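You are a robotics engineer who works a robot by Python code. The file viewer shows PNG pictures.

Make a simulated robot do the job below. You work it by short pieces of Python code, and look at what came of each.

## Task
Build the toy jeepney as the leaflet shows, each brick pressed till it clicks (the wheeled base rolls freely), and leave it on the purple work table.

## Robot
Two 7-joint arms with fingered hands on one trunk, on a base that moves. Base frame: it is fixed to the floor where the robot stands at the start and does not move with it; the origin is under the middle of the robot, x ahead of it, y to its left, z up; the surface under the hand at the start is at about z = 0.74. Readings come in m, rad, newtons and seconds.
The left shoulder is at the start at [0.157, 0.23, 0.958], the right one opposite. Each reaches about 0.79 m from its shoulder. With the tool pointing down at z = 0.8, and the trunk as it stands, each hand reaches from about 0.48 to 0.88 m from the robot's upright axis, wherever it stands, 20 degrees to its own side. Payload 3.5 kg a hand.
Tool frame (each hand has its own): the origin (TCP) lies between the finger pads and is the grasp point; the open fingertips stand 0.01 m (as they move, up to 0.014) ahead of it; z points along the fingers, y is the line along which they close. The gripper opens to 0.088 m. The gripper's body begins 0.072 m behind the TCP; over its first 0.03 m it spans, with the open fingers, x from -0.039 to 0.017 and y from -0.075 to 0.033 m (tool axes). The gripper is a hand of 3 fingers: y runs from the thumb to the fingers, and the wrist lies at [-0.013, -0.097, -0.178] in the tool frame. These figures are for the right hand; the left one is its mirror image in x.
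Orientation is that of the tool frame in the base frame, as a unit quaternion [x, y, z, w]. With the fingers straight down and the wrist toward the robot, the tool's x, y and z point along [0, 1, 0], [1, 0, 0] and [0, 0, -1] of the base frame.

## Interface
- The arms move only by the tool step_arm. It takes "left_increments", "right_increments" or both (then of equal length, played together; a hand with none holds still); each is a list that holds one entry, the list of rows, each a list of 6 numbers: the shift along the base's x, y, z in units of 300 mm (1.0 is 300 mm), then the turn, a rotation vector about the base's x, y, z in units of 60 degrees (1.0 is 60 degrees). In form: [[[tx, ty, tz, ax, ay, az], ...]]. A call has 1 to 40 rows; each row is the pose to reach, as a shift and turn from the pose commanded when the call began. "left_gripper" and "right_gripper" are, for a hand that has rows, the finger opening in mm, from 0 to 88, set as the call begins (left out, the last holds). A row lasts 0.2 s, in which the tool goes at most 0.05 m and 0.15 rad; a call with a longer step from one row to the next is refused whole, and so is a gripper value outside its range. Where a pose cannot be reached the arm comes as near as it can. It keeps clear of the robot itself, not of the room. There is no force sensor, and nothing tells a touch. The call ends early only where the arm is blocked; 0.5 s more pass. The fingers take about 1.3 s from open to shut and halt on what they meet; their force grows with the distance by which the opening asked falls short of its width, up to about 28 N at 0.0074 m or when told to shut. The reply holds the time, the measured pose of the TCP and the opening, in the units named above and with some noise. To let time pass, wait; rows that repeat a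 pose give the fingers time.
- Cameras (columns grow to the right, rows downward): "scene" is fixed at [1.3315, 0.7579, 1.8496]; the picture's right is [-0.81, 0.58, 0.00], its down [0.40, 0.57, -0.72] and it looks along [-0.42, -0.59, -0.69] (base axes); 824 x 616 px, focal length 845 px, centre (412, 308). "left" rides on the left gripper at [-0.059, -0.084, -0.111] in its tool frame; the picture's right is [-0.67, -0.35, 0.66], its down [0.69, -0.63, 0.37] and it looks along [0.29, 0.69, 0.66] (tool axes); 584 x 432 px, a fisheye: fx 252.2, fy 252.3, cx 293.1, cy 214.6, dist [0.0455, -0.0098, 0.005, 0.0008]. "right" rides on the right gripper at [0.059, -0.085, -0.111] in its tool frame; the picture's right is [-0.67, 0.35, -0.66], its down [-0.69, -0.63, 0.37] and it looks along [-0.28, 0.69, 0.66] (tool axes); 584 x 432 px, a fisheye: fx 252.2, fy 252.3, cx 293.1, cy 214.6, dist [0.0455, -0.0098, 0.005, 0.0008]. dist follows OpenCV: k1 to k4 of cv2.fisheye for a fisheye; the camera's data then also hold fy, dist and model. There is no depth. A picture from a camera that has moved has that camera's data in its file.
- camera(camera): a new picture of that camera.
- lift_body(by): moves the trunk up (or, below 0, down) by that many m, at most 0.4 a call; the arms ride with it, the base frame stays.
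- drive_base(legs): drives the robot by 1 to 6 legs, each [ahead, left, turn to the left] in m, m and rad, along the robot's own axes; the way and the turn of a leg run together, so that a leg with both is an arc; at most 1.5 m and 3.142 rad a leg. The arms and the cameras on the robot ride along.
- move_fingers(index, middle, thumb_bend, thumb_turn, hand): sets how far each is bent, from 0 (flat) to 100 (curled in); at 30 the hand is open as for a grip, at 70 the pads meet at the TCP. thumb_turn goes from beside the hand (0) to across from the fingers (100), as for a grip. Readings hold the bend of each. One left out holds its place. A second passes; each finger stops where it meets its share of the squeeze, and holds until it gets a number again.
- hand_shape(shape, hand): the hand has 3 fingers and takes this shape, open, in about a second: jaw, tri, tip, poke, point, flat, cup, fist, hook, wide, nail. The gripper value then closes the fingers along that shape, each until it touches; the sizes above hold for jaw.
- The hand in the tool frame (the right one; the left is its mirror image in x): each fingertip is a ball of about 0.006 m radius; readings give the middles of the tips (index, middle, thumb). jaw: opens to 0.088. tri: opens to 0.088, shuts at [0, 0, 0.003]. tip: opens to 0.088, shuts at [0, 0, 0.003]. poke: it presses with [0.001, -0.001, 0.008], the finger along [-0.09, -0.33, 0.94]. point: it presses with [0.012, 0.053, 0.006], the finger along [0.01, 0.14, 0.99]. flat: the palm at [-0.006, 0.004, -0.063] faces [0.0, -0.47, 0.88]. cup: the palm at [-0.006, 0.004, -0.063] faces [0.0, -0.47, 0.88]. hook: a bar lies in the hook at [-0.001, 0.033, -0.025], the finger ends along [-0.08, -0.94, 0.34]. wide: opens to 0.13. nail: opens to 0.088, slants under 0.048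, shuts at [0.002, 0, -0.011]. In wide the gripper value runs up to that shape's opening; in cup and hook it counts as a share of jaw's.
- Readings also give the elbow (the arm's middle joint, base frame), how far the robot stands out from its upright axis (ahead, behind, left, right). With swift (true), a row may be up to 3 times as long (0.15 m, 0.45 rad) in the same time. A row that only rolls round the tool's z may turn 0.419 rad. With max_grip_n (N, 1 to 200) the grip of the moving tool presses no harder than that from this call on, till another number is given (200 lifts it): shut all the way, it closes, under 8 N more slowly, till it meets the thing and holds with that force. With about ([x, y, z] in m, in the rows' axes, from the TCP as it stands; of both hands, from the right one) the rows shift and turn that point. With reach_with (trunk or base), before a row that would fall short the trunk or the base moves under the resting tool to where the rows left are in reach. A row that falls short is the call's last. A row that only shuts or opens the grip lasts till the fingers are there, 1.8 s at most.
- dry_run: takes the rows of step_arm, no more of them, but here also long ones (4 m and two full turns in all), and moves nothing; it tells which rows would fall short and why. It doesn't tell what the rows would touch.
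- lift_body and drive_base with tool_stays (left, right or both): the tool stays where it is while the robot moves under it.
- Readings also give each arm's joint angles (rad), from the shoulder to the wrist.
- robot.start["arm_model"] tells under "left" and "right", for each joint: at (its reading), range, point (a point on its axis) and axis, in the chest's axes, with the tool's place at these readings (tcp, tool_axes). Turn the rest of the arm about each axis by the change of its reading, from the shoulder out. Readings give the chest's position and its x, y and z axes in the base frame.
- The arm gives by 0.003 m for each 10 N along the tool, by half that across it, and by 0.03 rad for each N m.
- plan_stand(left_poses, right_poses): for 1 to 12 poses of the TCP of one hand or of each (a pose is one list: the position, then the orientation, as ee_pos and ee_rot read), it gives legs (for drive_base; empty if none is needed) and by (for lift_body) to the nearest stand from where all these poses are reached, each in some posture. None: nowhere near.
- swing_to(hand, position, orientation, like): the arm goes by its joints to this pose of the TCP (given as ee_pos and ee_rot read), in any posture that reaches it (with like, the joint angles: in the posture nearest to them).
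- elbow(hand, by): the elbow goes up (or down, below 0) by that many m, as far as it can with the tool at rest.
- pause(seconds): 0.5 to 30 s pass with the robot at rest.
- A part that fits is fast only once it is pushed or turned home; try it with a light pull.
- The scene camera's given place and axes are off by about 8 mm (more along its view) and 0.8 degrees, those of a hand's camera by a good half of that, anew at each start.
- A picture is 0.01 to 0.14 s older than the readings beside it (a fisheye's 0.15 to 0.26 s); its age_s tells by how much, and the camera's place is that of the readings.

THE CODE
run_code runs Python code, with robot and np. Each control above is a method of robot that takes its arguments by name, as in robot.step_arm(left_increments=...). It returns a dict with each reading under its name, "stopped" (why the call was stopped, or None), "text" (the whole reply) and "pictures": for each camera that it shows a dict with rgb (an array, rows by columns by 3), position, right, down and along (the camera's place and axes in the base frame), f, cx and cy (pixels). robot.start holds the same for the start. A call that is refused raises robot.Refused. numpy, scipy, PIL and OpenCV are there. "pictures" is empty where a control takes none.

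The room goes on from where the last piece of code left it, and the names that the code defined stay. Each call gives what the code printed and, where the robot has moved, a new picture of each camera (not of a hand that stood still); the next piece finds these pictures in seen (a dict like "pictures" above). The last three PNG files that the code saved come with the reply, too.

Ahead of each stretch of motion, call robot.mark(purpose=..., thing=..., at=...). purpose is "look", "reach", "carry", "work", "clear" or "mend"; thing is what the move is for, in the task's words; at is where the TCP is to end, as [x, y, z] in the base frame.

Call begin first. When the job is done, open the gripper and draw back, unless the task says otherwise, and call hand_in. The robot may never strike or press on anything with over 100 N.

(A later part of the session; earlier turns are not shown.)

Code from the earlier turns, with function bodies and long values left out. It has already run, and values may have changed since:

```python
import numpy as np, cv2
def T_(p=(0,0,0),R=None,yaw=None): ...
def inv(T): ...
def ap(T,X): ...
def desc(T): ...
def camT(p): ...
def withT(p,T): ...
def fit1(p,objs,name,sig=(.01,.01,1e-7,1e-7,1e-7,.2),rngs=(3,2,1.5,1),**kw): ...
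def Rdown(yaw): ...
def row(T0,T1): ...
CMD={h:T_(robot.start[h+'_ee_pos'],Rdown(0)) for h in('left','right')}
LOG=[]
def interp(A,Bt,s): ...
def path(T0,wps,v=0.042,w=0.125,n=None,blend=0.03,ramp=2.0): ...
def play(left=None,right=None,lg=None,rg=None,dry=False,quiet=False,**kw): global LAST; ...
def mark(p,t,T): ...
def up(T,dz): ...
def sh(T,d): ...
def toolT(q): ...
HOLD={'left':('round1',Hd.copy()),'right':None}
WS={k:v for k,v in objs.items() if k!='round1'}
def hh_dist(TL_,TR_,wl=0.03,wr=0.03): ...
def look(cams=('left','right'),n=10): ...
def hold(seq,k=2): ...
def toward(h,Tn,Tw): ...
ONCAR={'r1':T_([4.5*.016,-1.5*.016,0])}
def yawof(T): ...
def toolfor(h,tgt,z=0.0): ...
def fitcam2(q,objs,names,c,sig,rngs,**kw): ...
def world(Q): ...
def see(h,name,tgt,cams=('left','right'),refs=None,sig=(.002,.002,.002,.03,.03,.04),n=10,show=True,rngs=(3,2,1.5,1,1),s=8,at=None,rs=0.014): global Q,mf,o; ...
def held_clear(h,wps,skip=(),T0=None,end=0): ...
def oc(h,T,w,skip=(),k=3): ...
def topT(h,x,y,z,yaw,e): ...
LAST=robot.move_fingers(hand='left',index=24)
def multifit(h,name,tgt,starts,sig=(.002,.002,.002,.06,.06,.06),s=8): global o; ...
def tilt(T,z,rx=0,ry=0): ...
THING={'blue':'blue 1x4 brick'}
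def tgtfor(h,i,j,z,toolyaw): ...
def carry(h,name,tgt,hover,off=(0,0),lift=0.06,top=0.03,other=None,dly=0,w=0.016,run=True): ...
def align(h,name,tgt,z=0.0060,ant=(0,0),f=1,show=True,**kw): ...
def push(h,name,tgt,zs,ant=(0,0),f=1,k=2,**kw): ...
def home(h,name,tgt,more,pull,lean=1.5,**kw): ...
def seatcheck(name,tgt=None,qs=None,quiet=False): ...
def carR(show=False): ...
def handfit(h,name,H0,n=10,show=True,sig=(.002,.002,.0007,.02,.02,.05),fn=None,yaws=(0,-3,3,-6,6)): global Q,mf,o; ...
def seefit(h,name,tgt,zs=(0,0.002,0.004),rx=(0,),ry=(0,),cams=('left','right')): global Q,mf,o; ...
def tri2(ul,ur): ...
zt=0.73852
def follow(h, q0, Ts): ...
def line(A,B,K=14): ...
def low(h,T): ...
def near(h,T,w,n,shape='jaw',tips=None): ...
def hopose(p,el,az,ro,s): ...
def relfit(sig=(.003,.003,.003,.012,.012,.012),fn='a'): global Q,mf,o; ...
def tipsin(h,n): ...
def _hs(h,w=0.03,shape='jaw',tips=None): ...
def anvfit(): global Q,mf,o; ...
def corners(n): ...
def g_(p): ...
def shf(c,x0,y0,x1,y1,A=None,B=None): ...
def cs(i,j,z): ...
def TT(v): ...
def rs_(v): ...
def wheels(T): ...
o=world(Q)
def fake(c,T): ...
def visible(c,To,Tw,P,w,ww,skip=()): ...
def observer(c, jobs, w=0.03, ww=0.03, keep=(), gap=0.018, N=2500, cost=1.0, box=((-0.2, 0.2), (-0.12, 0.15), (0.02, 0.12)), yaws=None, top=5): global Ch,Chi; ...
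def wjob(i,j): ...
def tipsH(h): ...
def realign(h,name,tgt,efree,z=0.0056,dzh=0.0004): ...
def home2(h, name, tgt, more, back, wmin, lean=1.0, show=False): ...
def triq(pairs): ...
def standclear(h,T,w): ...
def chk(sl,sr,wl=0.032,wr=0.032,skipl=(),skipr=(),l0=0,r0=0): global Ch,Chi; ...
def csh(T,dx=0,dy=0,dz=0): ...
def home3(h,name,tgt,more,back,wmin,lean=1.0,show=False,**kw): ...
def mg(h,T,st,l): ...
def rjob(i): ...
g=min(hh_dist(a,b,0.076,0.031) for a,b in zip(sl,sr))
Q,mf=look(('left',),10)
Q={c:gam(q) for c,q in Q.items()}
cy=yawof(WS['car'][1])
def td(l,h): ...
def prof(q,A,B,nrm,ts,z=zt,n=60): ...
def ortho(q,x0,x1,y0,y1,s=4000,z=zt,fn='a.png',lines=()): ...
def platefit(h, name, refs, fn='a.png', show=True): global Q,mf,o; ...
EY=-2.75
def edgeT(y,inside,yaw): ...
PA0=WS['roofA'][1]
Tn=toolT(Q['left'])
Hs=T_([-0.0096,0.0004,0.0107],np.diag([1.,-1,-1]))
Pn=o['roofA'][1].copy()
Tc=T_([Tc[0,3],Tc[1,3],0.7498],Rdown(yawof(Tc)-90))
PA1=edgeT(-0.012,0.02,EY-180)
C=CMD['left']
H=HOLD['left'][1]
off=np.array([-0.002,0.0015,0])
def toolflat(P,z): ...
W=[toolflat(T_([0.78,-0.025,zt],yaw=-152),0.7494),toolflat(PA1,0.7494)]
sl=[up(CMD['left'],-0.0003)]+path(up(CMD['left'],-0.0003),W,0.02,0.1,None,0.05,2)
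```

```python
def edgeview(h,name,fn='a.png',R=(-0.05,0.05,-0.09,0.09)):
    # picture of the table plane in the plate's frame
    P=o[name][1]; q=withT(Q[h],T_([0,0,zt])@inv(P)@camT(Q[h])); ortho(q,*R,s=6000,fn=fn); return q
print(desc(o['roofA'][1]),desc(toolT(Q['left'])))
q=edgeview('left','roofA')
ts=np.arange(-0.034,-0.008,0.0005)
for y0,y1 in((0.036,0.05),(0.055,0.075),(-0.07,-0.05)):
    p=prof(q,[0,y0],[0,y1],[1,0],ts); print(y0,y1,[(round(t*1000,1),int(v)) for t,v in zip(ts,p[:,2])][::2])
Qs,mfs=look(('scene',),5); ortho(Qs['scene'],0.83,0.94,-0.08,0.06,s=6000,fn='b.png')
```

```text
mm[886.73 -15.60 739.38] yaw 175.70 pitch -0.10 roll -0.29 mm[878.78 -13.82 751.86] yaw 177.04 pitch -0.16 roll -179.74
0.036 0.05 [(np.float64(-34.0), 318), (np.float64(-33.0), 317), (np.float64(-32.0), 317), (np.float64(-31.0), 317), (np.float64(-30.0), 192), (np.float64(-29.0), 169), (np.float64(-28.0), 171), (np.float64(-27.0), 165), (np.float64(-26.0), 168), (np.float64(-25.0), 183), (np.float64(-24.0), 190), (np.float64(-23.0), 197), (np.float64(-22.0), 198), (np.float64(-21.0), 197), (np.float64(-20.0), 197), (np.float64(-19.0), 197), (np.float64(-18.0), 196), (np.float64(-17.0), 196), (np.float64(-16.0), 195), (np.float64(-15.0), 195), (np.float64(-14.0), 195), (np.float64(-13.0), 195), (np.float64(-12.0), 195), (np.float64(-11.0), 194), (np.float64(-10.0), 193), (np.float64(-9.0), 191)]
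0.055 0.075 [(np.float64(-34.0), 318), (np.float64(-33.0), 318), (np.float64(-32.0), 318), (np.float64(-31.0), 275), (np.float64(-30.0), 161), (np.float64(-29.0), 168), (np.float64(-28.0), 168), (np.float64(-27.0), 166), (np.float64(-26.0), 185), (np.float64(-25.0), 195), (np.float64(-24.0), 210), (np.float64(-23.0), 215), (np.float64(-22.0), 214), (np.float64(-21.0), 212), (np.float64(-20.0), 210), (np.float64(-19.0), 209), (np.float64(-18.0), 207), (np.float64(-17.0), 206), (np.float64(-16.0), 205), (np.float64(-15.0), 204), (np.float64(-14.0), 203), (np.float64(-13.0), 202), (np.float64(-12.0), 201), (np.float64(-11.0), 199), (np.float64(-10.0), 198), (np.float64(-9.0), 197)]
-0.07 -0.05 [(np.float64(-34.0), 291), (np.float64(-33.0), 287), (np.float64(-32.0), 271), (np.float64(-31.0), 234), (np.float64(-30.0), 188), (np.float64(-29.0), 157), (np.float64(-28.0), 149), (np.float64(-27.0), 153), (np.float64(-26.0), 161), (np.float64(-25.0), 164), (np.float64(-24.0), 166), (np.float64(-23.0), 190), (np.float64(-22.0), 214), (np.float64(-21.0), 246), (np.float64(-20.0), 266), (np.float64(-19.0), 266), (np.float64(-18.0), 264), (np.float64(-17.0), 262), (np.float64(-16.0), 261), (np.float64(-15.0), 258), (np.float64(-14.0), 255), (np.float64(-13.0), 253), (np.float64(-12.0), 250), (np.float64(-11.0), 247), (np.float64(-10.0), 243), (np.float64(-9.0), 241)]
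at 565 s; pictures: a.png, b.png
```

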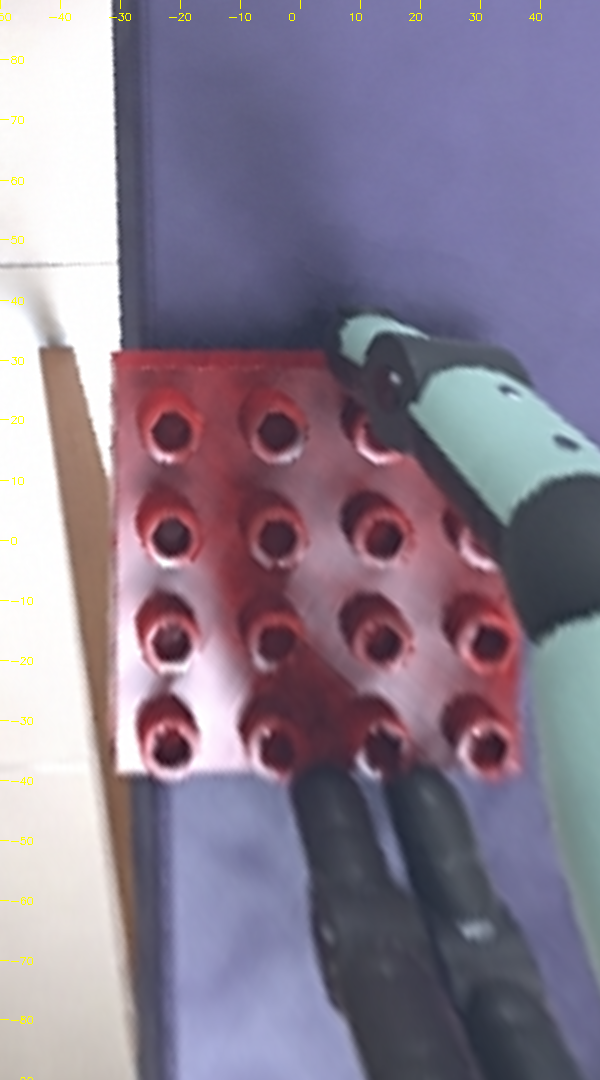

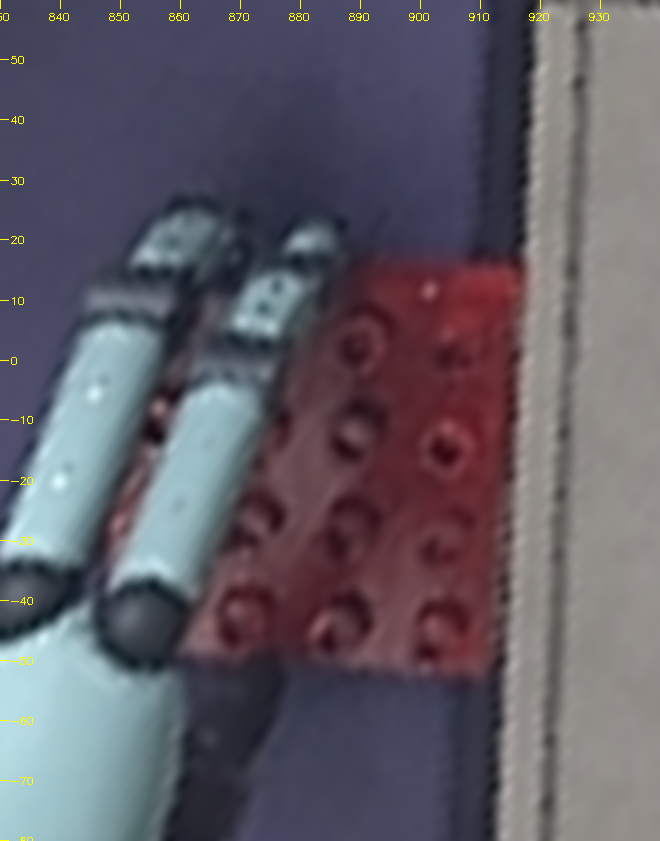

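```python
P=o['roofA'][1]; Pn=P@T_([-0.016,0,0],yaw=1.3); C=CMD['left']
T2=toward('left',toolT(Q['left']),Pn@inv(HOLD['left'][1])); T2=T_([T2[0,3],T2[1,3],C[2,3]],Rdown(yawof(T2)-90)); print(desc(inv(C)@T2))
r=play(left=hold(path(C,[T2],0.005,0.03,None,0.001,1),1))
handfit('left','roofA',HOLD['left'][1],sig=(.004,.002,.001,.02,.02,.04),yaws=(0,-2,2),show=False); print(tipsH('left'))
q=edgeview('left','roofA')
ts=np.arange(-0.018,0.002,0.001)
for y0,y1 in((0.055,0.075),(-0.09,-0.07)):
    p=prof(q,[0,y0],[0,y1],[1,0],ts); print(y0,y1,[(int(round(t*1000)),int(v)) for t,v in zip(ts,p[:,2])])
```

```text
mm[-15.96 -0.62 0.00] yaw -1.30 pitch 0.00 roll 0.00
t=566.1 stopped: None
  left [0.8925, -0.0118, 0.7518] err mm [-1.8  2.   2.4] rot mrad [-4.  2. -7.] w 0.0579 tips [[-8.1, 33.7, 2.6], [6.7, 35.2, 2.1], [-0.1, -36.0, 3.2]]
left roofA in hand mm[-7.92 -1.06 12.82] yaw 1.41 pitch -0.04 roll 179.32 0.43 [(1238, 1270, 0.33)] [0.1  0.2  0.23 4.13 4.03 2.12]
[[  0.7 -34.9   9.8]
 [ 15.5 -36.   10.3]
 [  7.   35.   10. ]]
0.055 0.075 [(-18, 318), (-17, 318), (-16, 191), (-15, 165), (-14, 166), (-13, 166), (-12, 166), (-11, 165), (-10, 168), (-9, 178), (-8, 187), (-7, 195), (-6, 200), (-5, 202), (-4, 203), (-3, 204), (-2, 206), (-1, 207), (0, 209), (1, 211)]
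-0.09 -0.07 [(-18, 137), (-17, 139), (-16, 144), (-15, 150), (-14, 155), (-13, 160), (-12, 161), (-11, 163), (-10, 164), (-9, 168), (-8, 188), (-7, 214), (-6, 241), (-5, 272), (-4, 281), (-3, 281), (-2, 280), (-1, 279), (0, 278), (1, 277)]
at 566 s; pictures: scene, left, a.png
```

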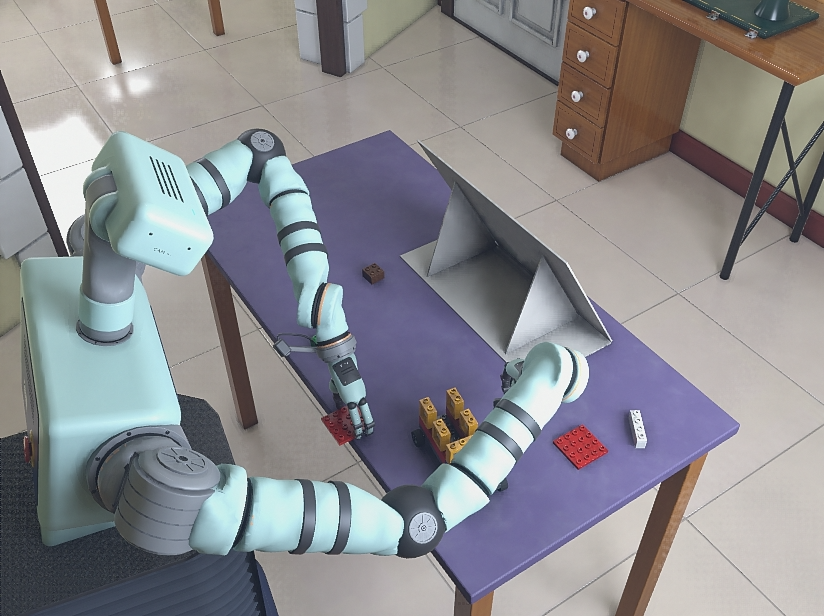

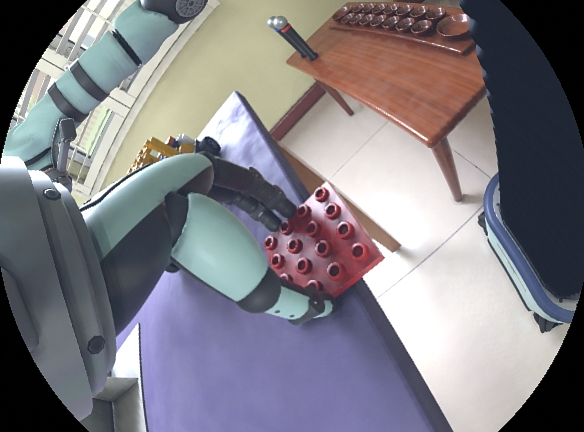

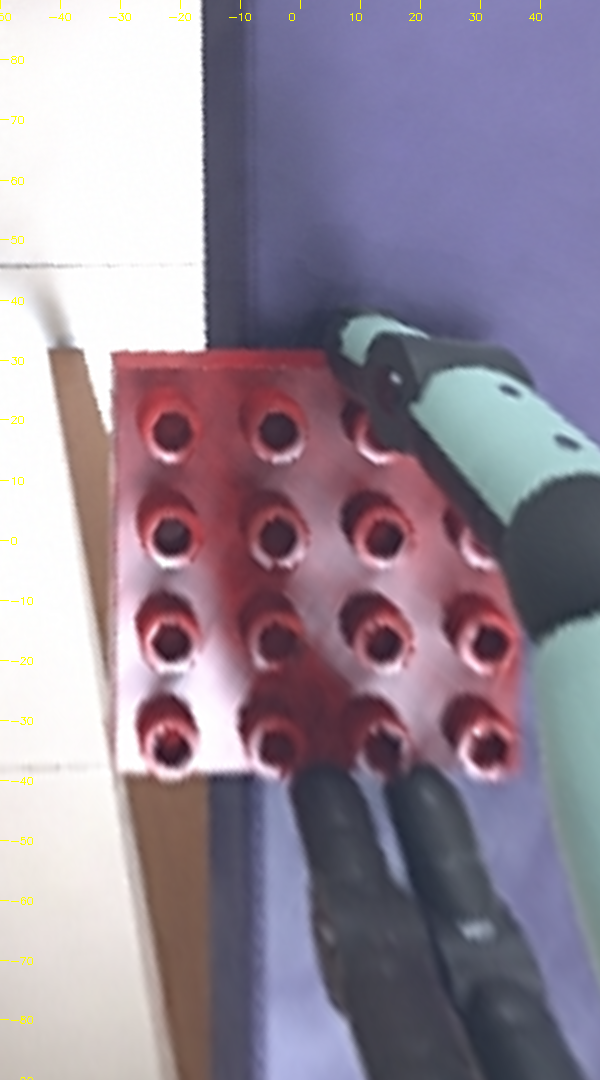

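```python
P=o['roofA'][1]; WS['roofA']=(WS['roofA'][0],T_([P[0,3],P[1,3],zt],yaw=yawof(P))); Tn=toolT(Q['left']); HOLD['left']=None
HE=T_([0.0198,0.0002,0.0125],np.diag([1.,-1,-1])); Pf=T_(P[:3,3],yaw=yawof(P))
C=CMD['left']; T2=toward('left',Tn,Pf@inv(HE)); T2=T_([T2[0,3],T2[1,3],C[2,3]+0.0012],Rdown(yawof(T2)-90)); print(desc(inv(C)@T2))
mark('reach',THING['roofA'],up(T2,-0.004))
C1=up(C,0.0012); r=play(left=[C1,C1]+hold(path(C1,[T2],0.01,0.05,None,0.001,1),1),lg=75)
handfit('left','roofA',HE,sig=(.003,.002,.002,.02,.02,.04),yaws=(0,-2,2)); print(tipsH('left')); Hh=HOLD['left'][1]; HOLD['left']=None
q=edgeview('left','roofA')
```

```text
mm[-27.67 -2.07 -1.20] yaw 1.41 pitch 0.00 roll 0.00
t=567.6 stopped: None
  left [0.9214, -0.0154, 0.7526] err mm [-0.5  1.2  2. ] rot mrad [-0. -2. -4.] w 0.0744 tips [[-6.9, 43.4, 2.6], [6.5, 42.3, 3.5], [0.2, -44.9, 2.2]]
left roofA in hand mm[16.10 0.54 12.52] yaw 1.28 pitch 0.25 roll 179.66 0.41 [(817, 853, 0.31)] [0.16 0.23 0.27 4.24 4.95 2.52]
[[-22.  -43.4   9.8]
 [ -8.6 -42.    8.8]
 [-16.9  45.   10.7]]
at 568 s; pictures: scene, left, c.png, a.png
```

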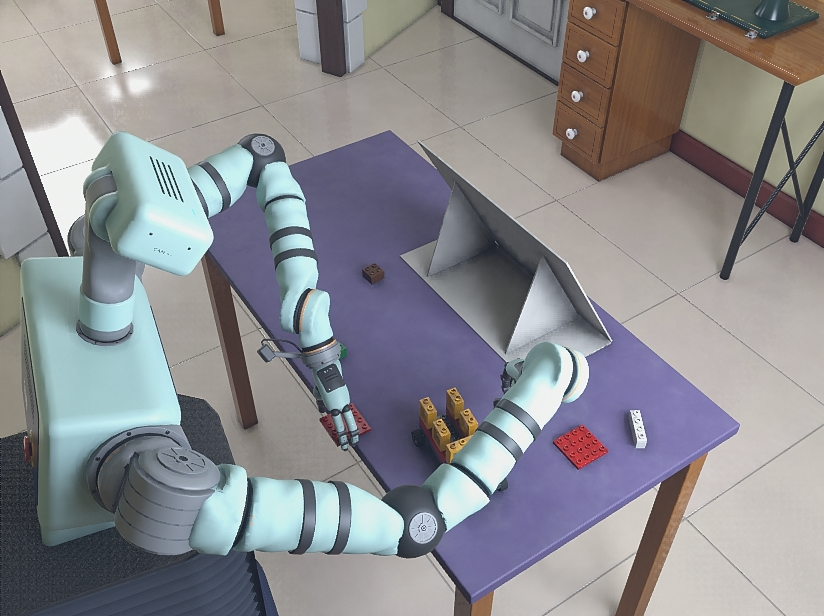

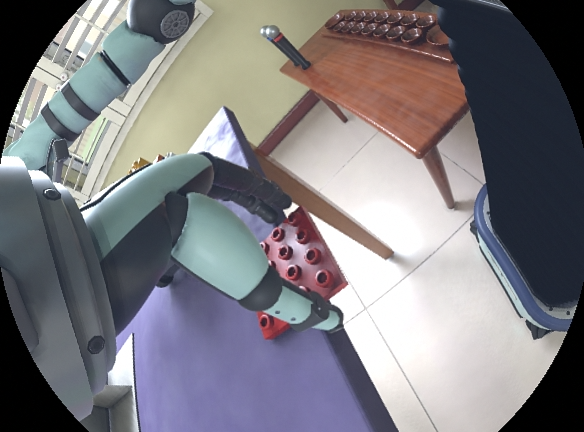

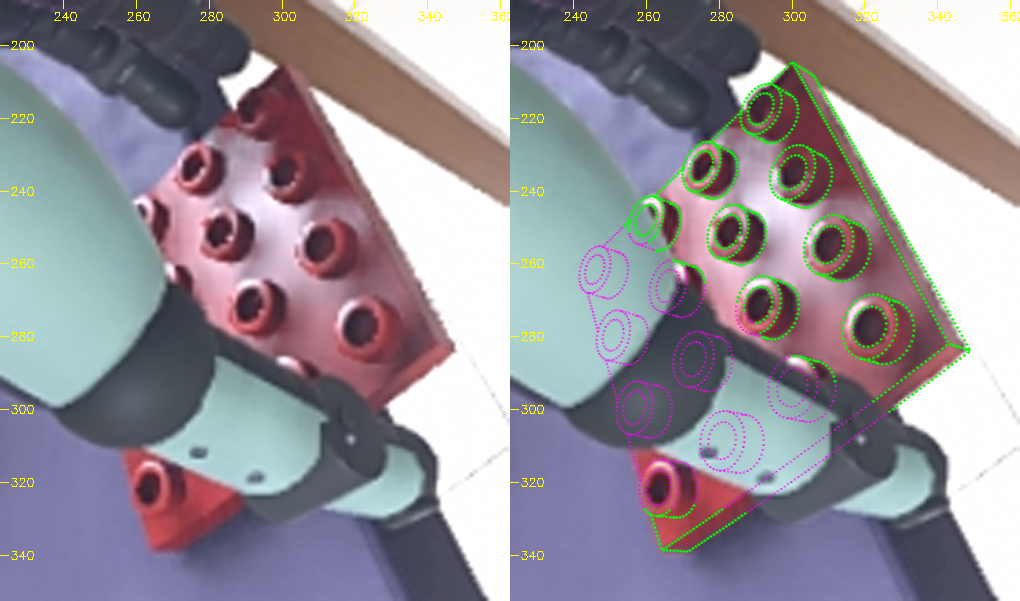

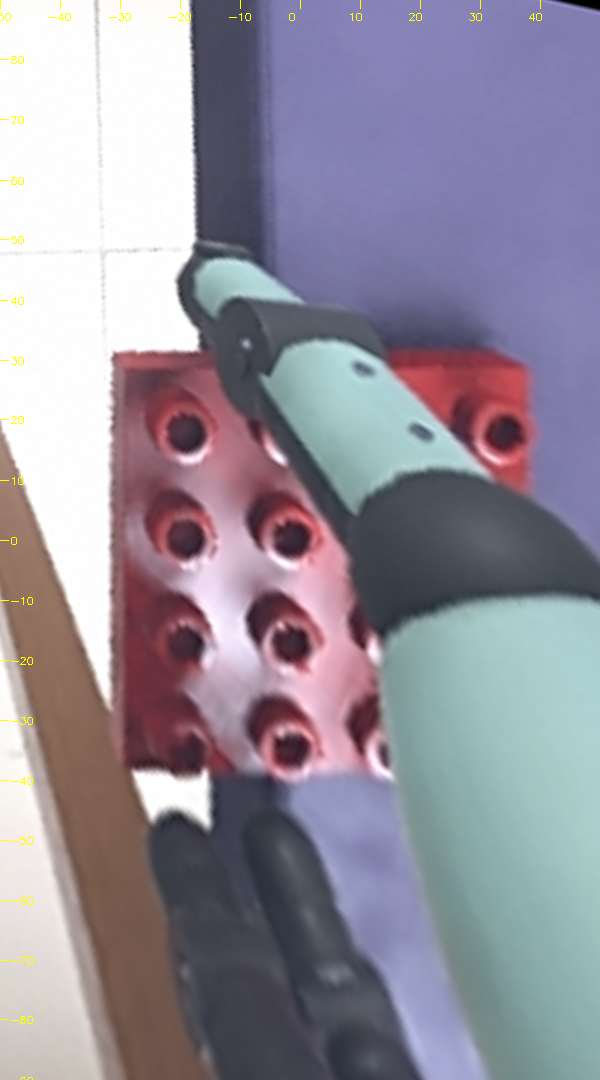

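```python
P=o['roofA'][1]; Tn=toolT(Q['left']); Pf=T_(P[:3,3],yaw=yawof(P)); HE=T_([0.0186,0.0,0.0070],np.diag([1.,-1,-1]))
C=CMD['left']; T2=toward('left',Tn,Pf@inv(HE)); T2=T_(T2[:3,3],Rdown(yawof(T2)-90)); print(desc(inv(C)@T2))
r=play(left=[up(T2,0.0045),up(T2,0.002),T2,T2])
handfit('left','roofA',HE,sig=(.003,.002,.002,.02,.02,.04),yaws=(0,-2,2)); print(tipsH('left')); Hh=HOLD['left'][1]; HOLD['left']=None
```

```text
mm[-2.52 0.12 5.54] yaw 1.28 pitch 0.00 roll 0.00
t=568.5 stopped: None
  left [0.9224, -0.0146, 0.7452] err mm [-2.   2.   0.1] rot mrad [-0. -2. -6.] w 0.0744 tips [[-6.9, 43.4, 2.6], [6.5, 42.3, 3.5], [0.2, -44.9, 2.2]]
left roofA in hand mm[19.80 -0.37 7.88] yaw -0.14 pitch 0.19 roll 179.67 0.44 [(748, 790, 0.34)] [0.17 0.21 0.25 4.2  4.89 2.8 ]
[[-26.8 -43.7   5.1]
 [-13.4 -42.7   4.2]
 [-19.5  44.5   6. ]]
at 569 s; pictures: scene, left, c.png
```

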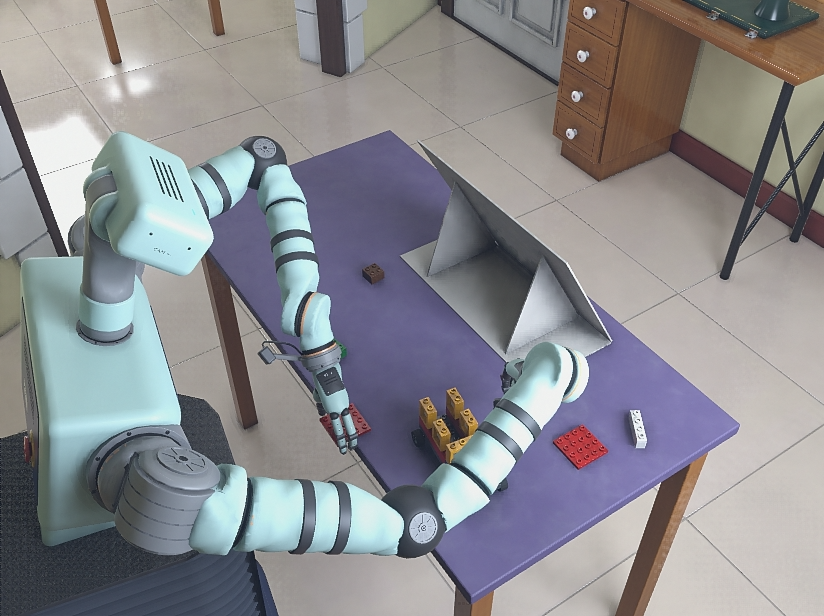

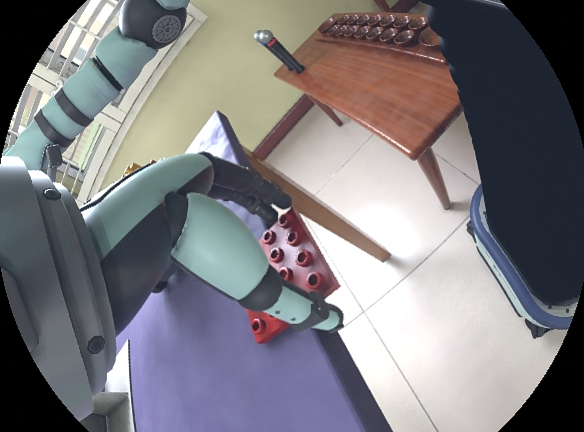

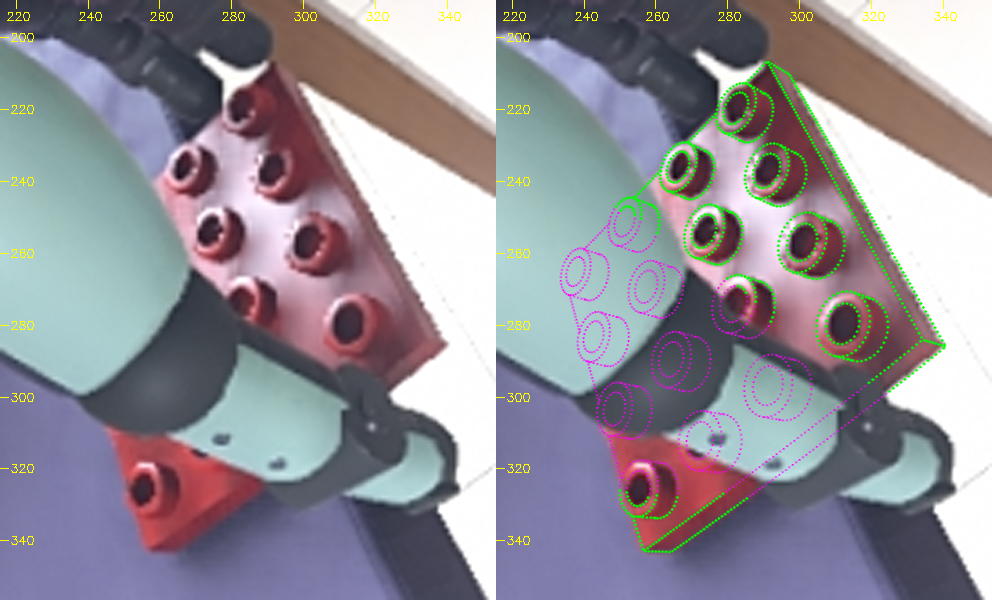

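```python
T2=CMD['left']@T_([0.0012,0,0.0005])
r=play(left=[T2]*4,lg=50,max_grip_n=12)
handfit('left','roofA',Hh@T_([-0.001,0,0.0005]),sig=(.003,.002,.002,.03,.03,.04),yaws=(0,-2,2)); print(tipsH('left'))
```

```text
t=569.6 stopped: None
  left [0.922, -0.0149, 0.745] err mm [-1.2  1.6  0.4] rot mrad [-0. -2. -6.] w 0.0604 tips [[-6.5, 35.8, 2.8], [7.5, 36.0, 2.7], [-0.5, -34.1, 3.0]]
left roofA in hand mm[19.69 1.12 5.98] yaw 0.43 pitch -0.07 roll 179.72 0.41 [(735, 768, 0.31)] [0.16 0.2  0.22 4.48 4.59 3.12]
[[-25.9 -34.9   3. ]
 [-11.9 -35.    3.1]
 [-20.5  35.1   3.1]]
at 570 s; pictures: scene, left, c.png
```

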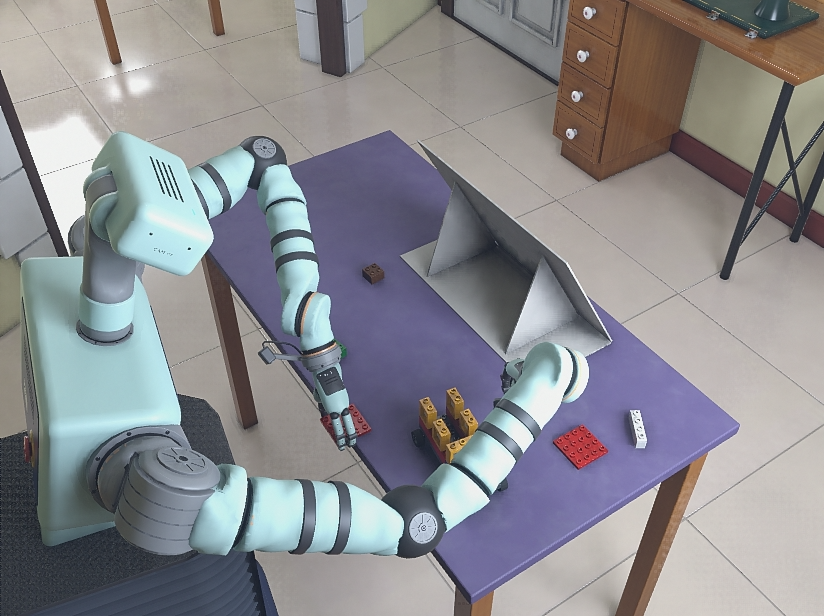

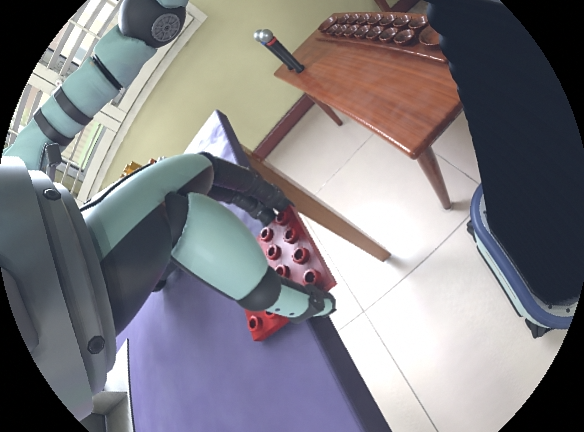

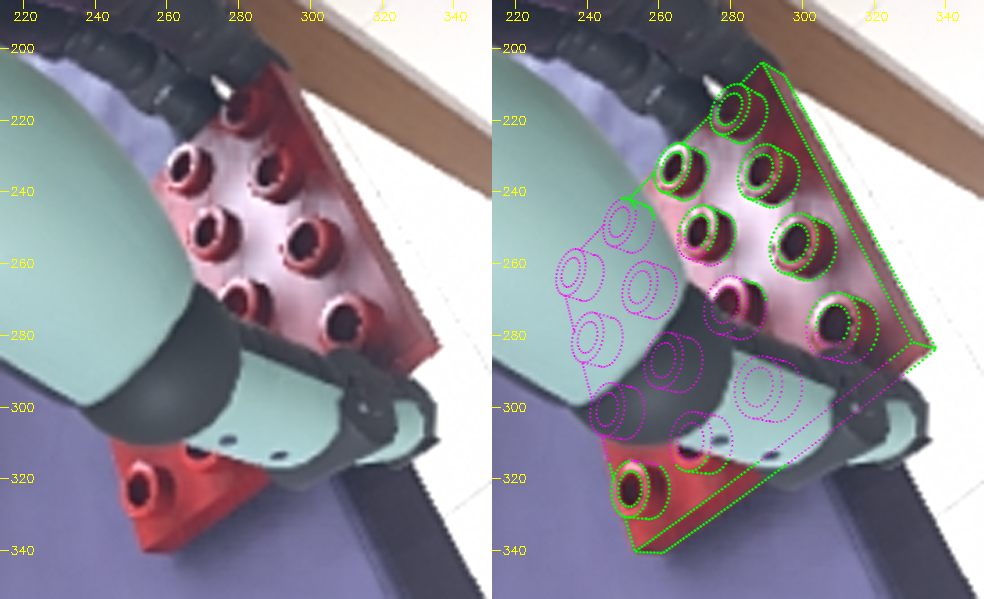

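```python
tgt=tgtfor('left',1.5,1.5,0.0576,cy+90)
TH=sh(toolfor('left',tgt,0.012),[0.002,-0.001,0.001]); C=CMD['left']
W=[up(C,0.014),T_([0.87,0.01,0.82],Rdown(110)),csh(TH,-0.04,-0.02,0.012),csh(TH,0,0,0.006),TH]
hc=held_clear('left',W); print(hc); sl=path(C,W,0.035,0.125,None,0.015,2); chk(sl,[CMD['right']],wl=0.062)
print(desc(inv(WS['car'][1])@TH))
assert hc[0][1]>6
g=min(hh_dist(a,CMD['right'],0.062,0.031) for a in sl); assert g>0.015
mark('carry',THING['roofA'],toolfor('left',tgt))
r=play(left=hold(sl,2)); see('left','roofA',tgt)
```

```text
[('winB', np.float64(2.8)), ('winA', np.float64(8.4)), ('winC', np.float64(8.4)), ('winD', np.float64(8.4))]
rows 15 hand gap 37 at 14
left obj ((0, 'winB'), 8) stand 211 ik err [0.] margin 0.29 [ 2.1  0.3 -1.7  1.5  1.7 -1.5  2.2] elbow z 1.05
right obj ((64, 'winC'), 0) stand 131 ik err [0.] margin 0.91 [ 1.3  0.5 -0.4  1.   1.8 -1.8 -0.4] elbow z 0.92
mm[-28.86 -3.10 76.56] yaw -179.57 pitch -0.08 roll -179.72
Traceback (most recent call last):
  File "code305", line 6, in <module>
    assert hc[0][1]>6
           ^^^^^^^^^^
AssertionError
at 570 s; pictures: none, as the robot has not moved
```

```python
W=[up(C,0.014),T_([0.885,0.0,0.835],Rdown(108)),csh(TH,-0.06,-0.035,0.022),csh(TH,0,0,0.012),TH]
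hc=held_clear('left',W); print(hc); sl=path(C,W,0.035,0.125,None,0.015,2); chk(sl,[CMD['right']],wl=0.062)
assert hc[0][1]>6
g=min(hh_dist(a,CMD['right'],0.062,0.031) for a in sl); assert g>0.015
assert min(oc('left',T,0.062,(),1)[0][0] for T in sl[:-3])>8
mark('carry',THING['roofA'],toolfor('left',tgt))
r=play(left=hold(sl,2)); see('left','roofA',tgt,s=6)
```

```text
[('winA', np.float64(8.4)), ('winB', np.float64(8.4)), ('winC', np.float64(8.4)), ('winD', np.float64(8.4))]
rows 16 hand gap 37 at 15
left obj ((6, 'winC'), 15) stand 214 ik err [0.] margin 0.26 [ 2.2  0.3 -1.7  1.5  1.7 -1.5  2.2] elbow z 1.05
right obj ((64, 'winC'), 0) stand 131 ik err [0.] margin 0.91 [ 1.3  0.5 -0.4  1.   1.8 -1.8 -0.4] elbow z 0.92
t=573.9 stopped: None
  left [0.7942, 0.1336, 0.8461] err mm [-2.3  2.7 -0.1] rot mrad [ 0. -2. -5.] w 0.0589 tips [[-7.8, 36.6, 2.0], [7.5, 36.0, 2.7], [-0.9, -35.1, 3.4]]
left (3298, 0.28, 0.44) seen-cmd [-1.65  2.04 -1.5 ] [-1.3 -0.2 -8.7]
right (3941, 0.37, 0.44) seen-cmd [ 3.29  3.74 -0.29] [ 4.8  9.  -6.1]
prior mm[-1.09 -0.04 11.52] yaw -0.50 pitch -0.07 roll 0.03
fit   mm[-2.21 0.86 11.41] yaw 0.14 pitch 1.49 roll 0.42 [(741, 783, 0.44), (1748, 1874, 0.43)] [0.06 0.04 0.04 1.59 1.31 1.43]
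in hand mm[18.57 0.22 6.10] yaw -0.19 pitch -1.64 roll -179.89
at 574 s; pictures: scene, left, a.png, b.png
```

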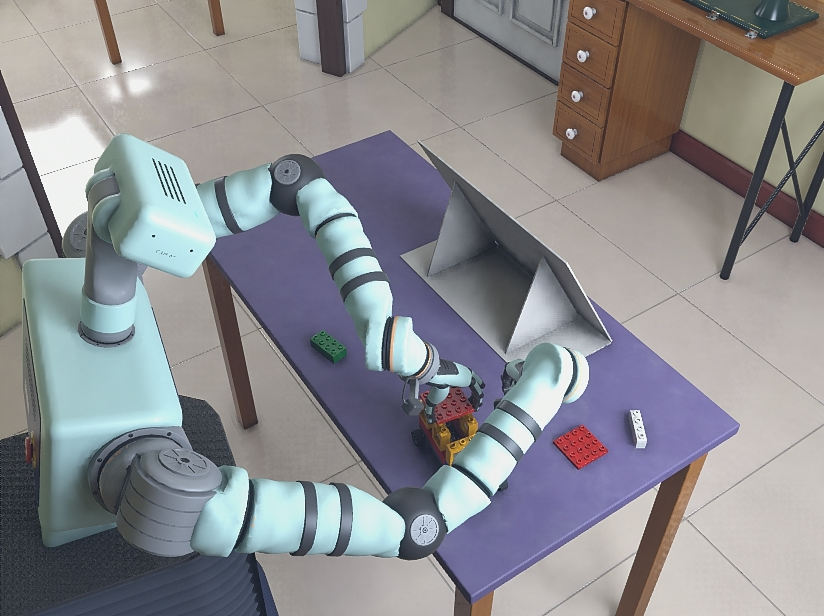

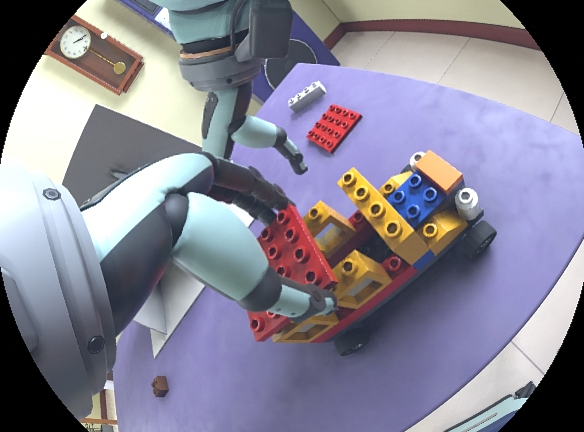

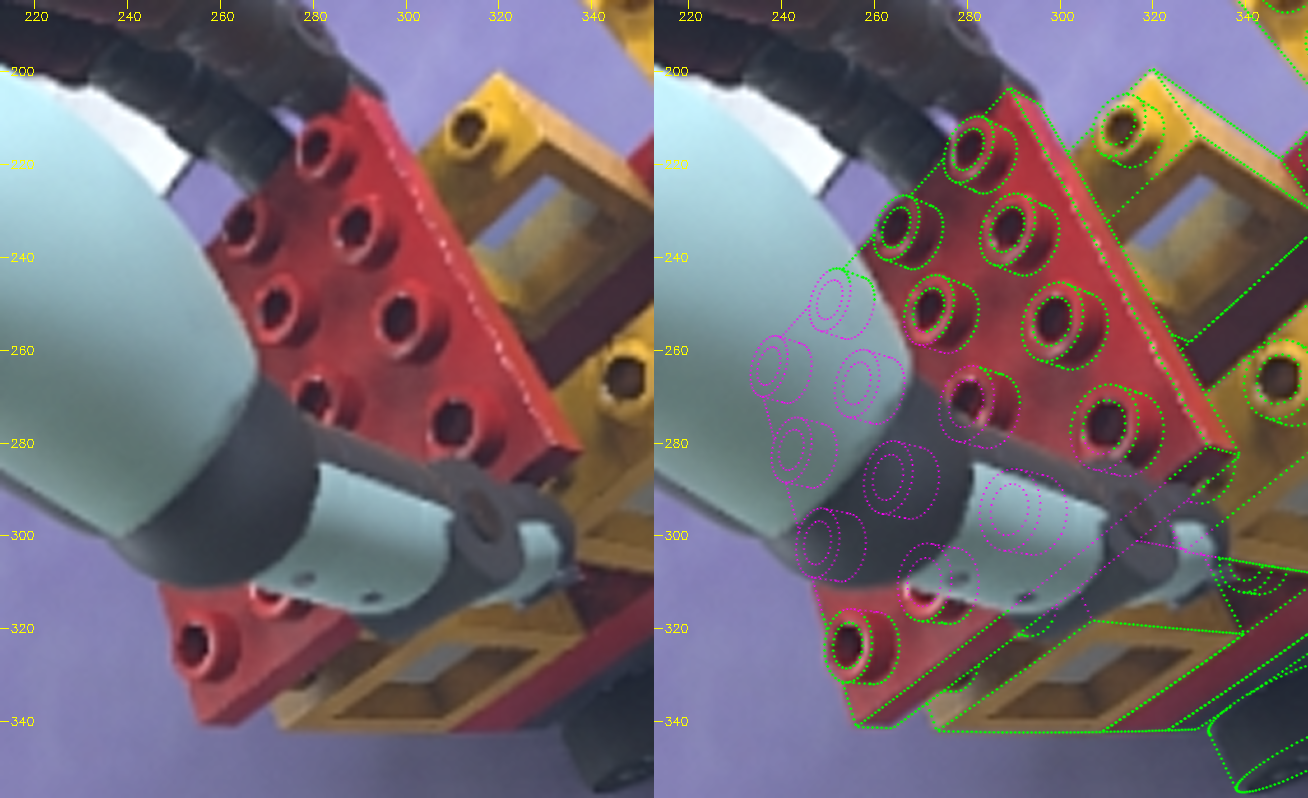

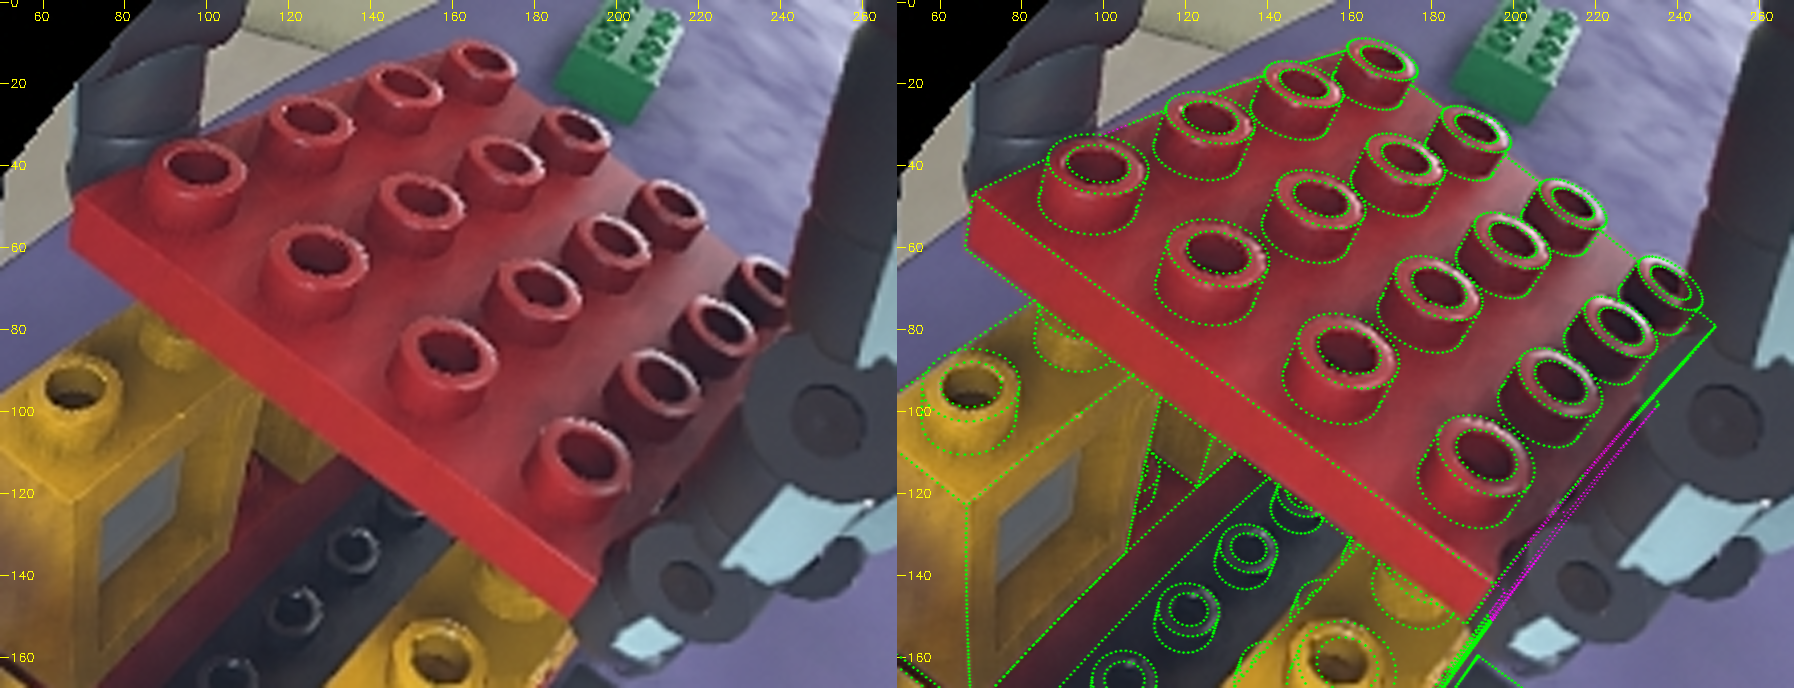

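```python
align('left','roofA',tgt,z=0.0061,s=6,show=False)
def altfits(name,tgt,sets,cams=('left','right')):
    for refs in sets:
        W=world(Q); W[name]=o[name]; qs=[]
        for c in cams:
            c_=ap(WS['car'][1],[[-0.03,0,0.04]])[0]; q2,b=fitcam2(Q[c],W,refs,c_,(.003,.003,.003,.014,.014,.014),(1.5,1.2,1,1),maskf=mf); qs.append(q2)
        for use in([0,1],[0],[1]):
            oo=dict(W); b,st=fit1([qs[k] for k in use],oo,name,sig=(.002,.002,.002,.03,.03,.04),rngs=(1.5,1,1,1),maskf=mf); print(len(refs),use,desc(inv(tgt)@oo[name][1]),st)
WINS=['winA','winB','winC','winD','scr']
altfits('roofA',tgt,[['car']+list(ONCAR),WINS+['red1','red2'],WINS])
```

```text
left (3496, 0.28, 0.45) seen-cmd [-2.19  2.06 -1.27] [ 2.2 -1.1 -6.4]
right (3853, 0.37, 0.46) seen-cmd [ 3.28  3.67 -0.19] [ 4.6  9.4 -5.9]
prior mm[0.07 -0.49 6.26] yaw 0.13 pitch 0.21 roll -0.01
fit   mm[-0.15 -0.26 6.68] yaw 0.14 pitch -0.18 roll -0.22 [(754, 791, 0.48), (1680, 1839, 0.3)] [0.06 0.04 0.04 1.64 1.32 1.4 ]
in hand mm[18.36 -0.01 5.67] yaw -0.21 pitch -1.25 roll 179.90
16 [0, 1] mm[-0.20 -0.25 6.66] yaw 0.18 pitch -0.17 roll -0.25 [(749, 791, 0.47), (1665, 1839, 0.28)]
16 [0] mm[0.28 -0.95 6.01] yaw 0.34 pitch -0.50 roll 0.07 [(743, 780, 0.34)]
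16 [1] mm[0.35 0.01 6.25] yaw 0.22 pitch -0.38 roll -0.24 [(1682, 1825, 0.28)]
7 [0, 1] mm[-0.21 -0.27 6.58] yaw 0.19 pitch 0.07 roll -0.24 [(745, 781, 0.46), (1669, 1840, 0.28)]
7 [0] mm[0.26 -0.88 6.04] yaw 0.36 pitch -0.28 roll 0.04 [(740, 774, 0.34)]
7 [1] mm[0.30 -0.03 6.20] yaw 0.25 pitch -0.13 roll -0.23 [(1687, 1825, 0.28)]
5 [0, 1] mm[-0.18 -0.27 6.60] yaw 0.21 pitch 0.04 roll -0.12 [(746, 780, 0.43), (1669, 1840, 0.27)]
5 [0] mm[0.26 -0.88 6.02] yaw 0.36 pitch -0.26 roll -0.00 [(736, 769, 0.35)]
5 [1] mm[0.28 -0.05 6.25] yaw 0.26 pitch -0.14 roll -0.10 [(1679, 1822, 0.27)]
at 575 s; pictures: scene, left
```

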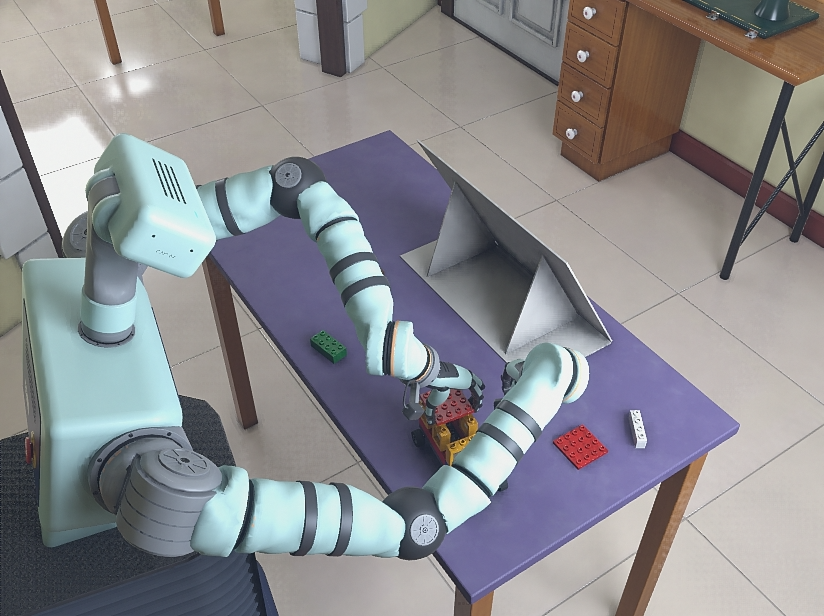

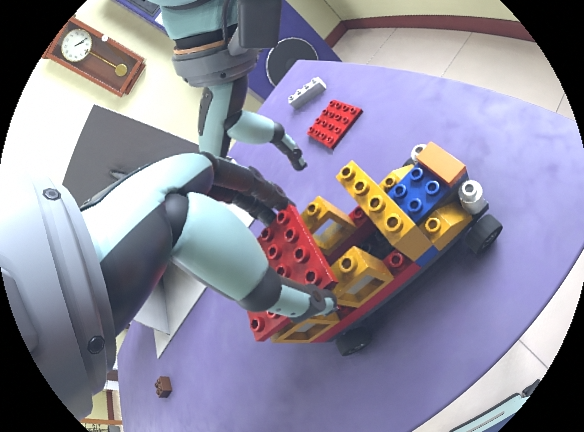

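```python
C=CMD['left']; T=sh(C,tgt[:3,:3]@np.array([0.0001,0.00012,-0.0014]))
r=play(left=[T,T,T],quiet=True); see('left','roofA',tgt,s=6,show=False); print(corners('roofA'))
```

```text
left (3359, 0.28, 0.45) seen-cmd [-2.23  1.02 -0.67] [-4.   2.  -7.4]
right (3828, 0.37, 0.47) seen-cmd [ 3.28  3.67 -0.18] [ 4.4  9.4 -5.8]
prior mm[1.01 0.01 6.01] yaw 0.09 pitch -0.56 roll -0.32
fit   mm[1.51 -0.45 5.78] yaw -0.61 pitch -0.65 roll -0.26 [(741, 776, 0.51), (1642, 1796, 0.31)] [0.06 0.04 0.05 1.71 1.38 1.43]
in hand mm[18.85 0.46 5.92] yaw 0.49 pitch -1.17 roll 179.94
[[-30.6 -31.9   5.6]
 [-29.9  31.7   5.3]
 [ 33.  -32.6   6.3]
 [ 33.6  31.    6. ]]
at 576 s; pictures: scene
```

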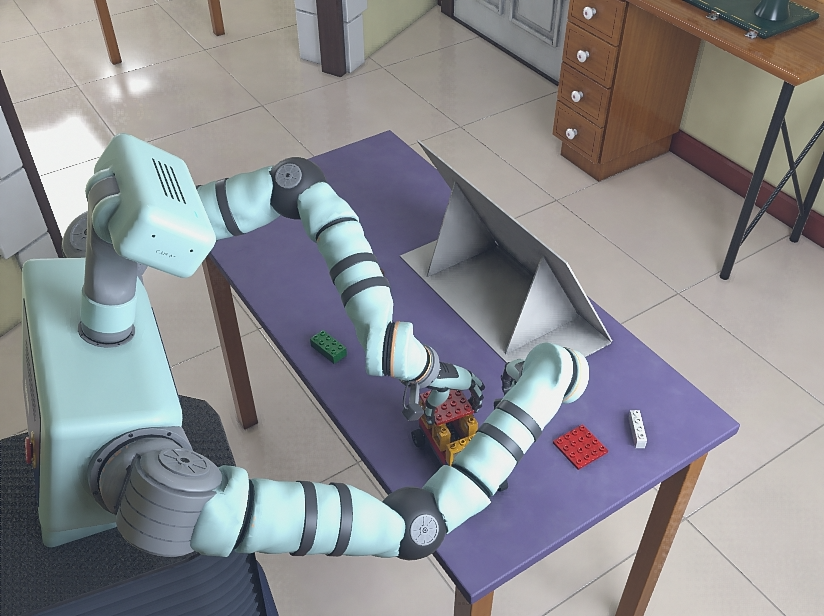

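```python
for t,c,l in LOG[-3:]: print(round(t,2),l['left_joint angles'],l['left_elbow'],(np.array(l['left_ee_pos'])-c['left'][:3,3]).round(4),l['chest position'])
for t,c,l in LOG:
    if 508<t<513: print(round(t,2),l['left_joint angles'],l['left_elbow'],(np.array(l['left_ee_pos'])-c['left'][:3,3]).round(4),l['chest position'])
see('left','roofA',tgt,s=6); altfits('roofA',tgt,[WINS+['red1','red2']])
```

```text
573.9 [2.194, 0.344, -1.709, 1.527, 1.674, -1.484, 2.225] [0.8691, -0.1671, 1.1296] [-0.0023  0.0027 -0.0001] [1.2402, -0.0836, 1.0316]
574.8 [2.192, 0.328, -1.724, 1.515, 1.676, -1.499, 2.224] [0.8722, -0.1646, 1.1238] [-0.0018  0.0021  0.0008] [1.2401, -0.0836, 1.0316]
575.5 [2.19, 0.326, -1.724, 1.517, 1.672, -1.499, 2.225] [0.8722, -0.1646, 1.1238] [-0.0017  0.0017 -0.0002] [1.2402, -0.0836, 1.0316]
508.6 [2.279, 0.421, -1.857, 1.688, 1.595, -1.342, 2.3] [0.8886, -0.1921, 1.1584] [-0.0016  0.0017  0.0011] [1.2573, -0.0839, 1.0318]
509.5 [2.269, 0.429, -1.864, 1.717, 1.548, -1.332, 2.334] [0.8872, -0.1922, 1.1557] [-0.0015  0.0022  0.0004] [1.2573, -0.0839, 1.0318]
510.2 [2.274, 0.422, -1.866, 1.716, 1.557, -1.34, 2.335] [0.8893, -0.1915, 1.1542] [-0.0013  0.0008  0.0009] [1.2574, -0.0839, 1.0318]
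510.9 [2.269, 0.422, -1.866, 1.716, 1.539, -1.335, 2.334] [0.8878, -0.187, 1.1548] [-0.0017  0.0019  0.0011] [1.2573, -0.0839, 1.0318]
511.6 [2.272, 0.421, -1.868, 1.716, 1.548, -1.342, 2.342] [0.8886, -0.1887, 1.1533] [-0.0017  0.001   0.0011] [1.2574, -0.0839, 1.0318]
512.8 [2.264, 0.414, -1.871, 1.71, 1.538, -1.339, 2.347] [0.8866, -0.1848, 1.1494] [-0.0008  0.0029  0.002 ] [1.2575, -0.0852, 1.0324]
left (3361, 0.27, 0.45) seen-cmd [-2.2   1.02 -0.65] [-3.9  2.5 -7.5]
right (3829, 0.37, 0.47) seen-cmd [ 3.28  3.67 -0.19] [ 4.4  9.4 -5.8]
prior mm[1.51 -0.43 5.80] yaw -0.62 pitch -0.65 roll -0.29
fit   mm[1.50 -0.46 5.78] yaw -0.62 pitch -0.64 roll -0.25 [(746, 777, 0.5), (1641, 1796, 0.3)] [0.06 0.04 0.05 1.7  1.37 1.43]
in hand mm[18.85 0.48 5.94] yaw 0.50 pitch -1.18 roll 179.98
7 [0, 1] mm[1.49 -0.48 5.60] yaw -0.59 pitch -0.33 roll -0.25 [(734, 766, 0.5), (1639, 1795, 0.31)]
7 [0] mm[1.88 -0.86 5.44] yaw -0.57 pitch -0.70 roll -0.02 [(732, 764, 0.36)]
7 [1] mm[2.03 -0.19 5.17] yaw -0.48 pitch -0.57 roll -0.27 [(1622, 1770, 0.29)]
at 576 s; pictures: a.png, b.png
```

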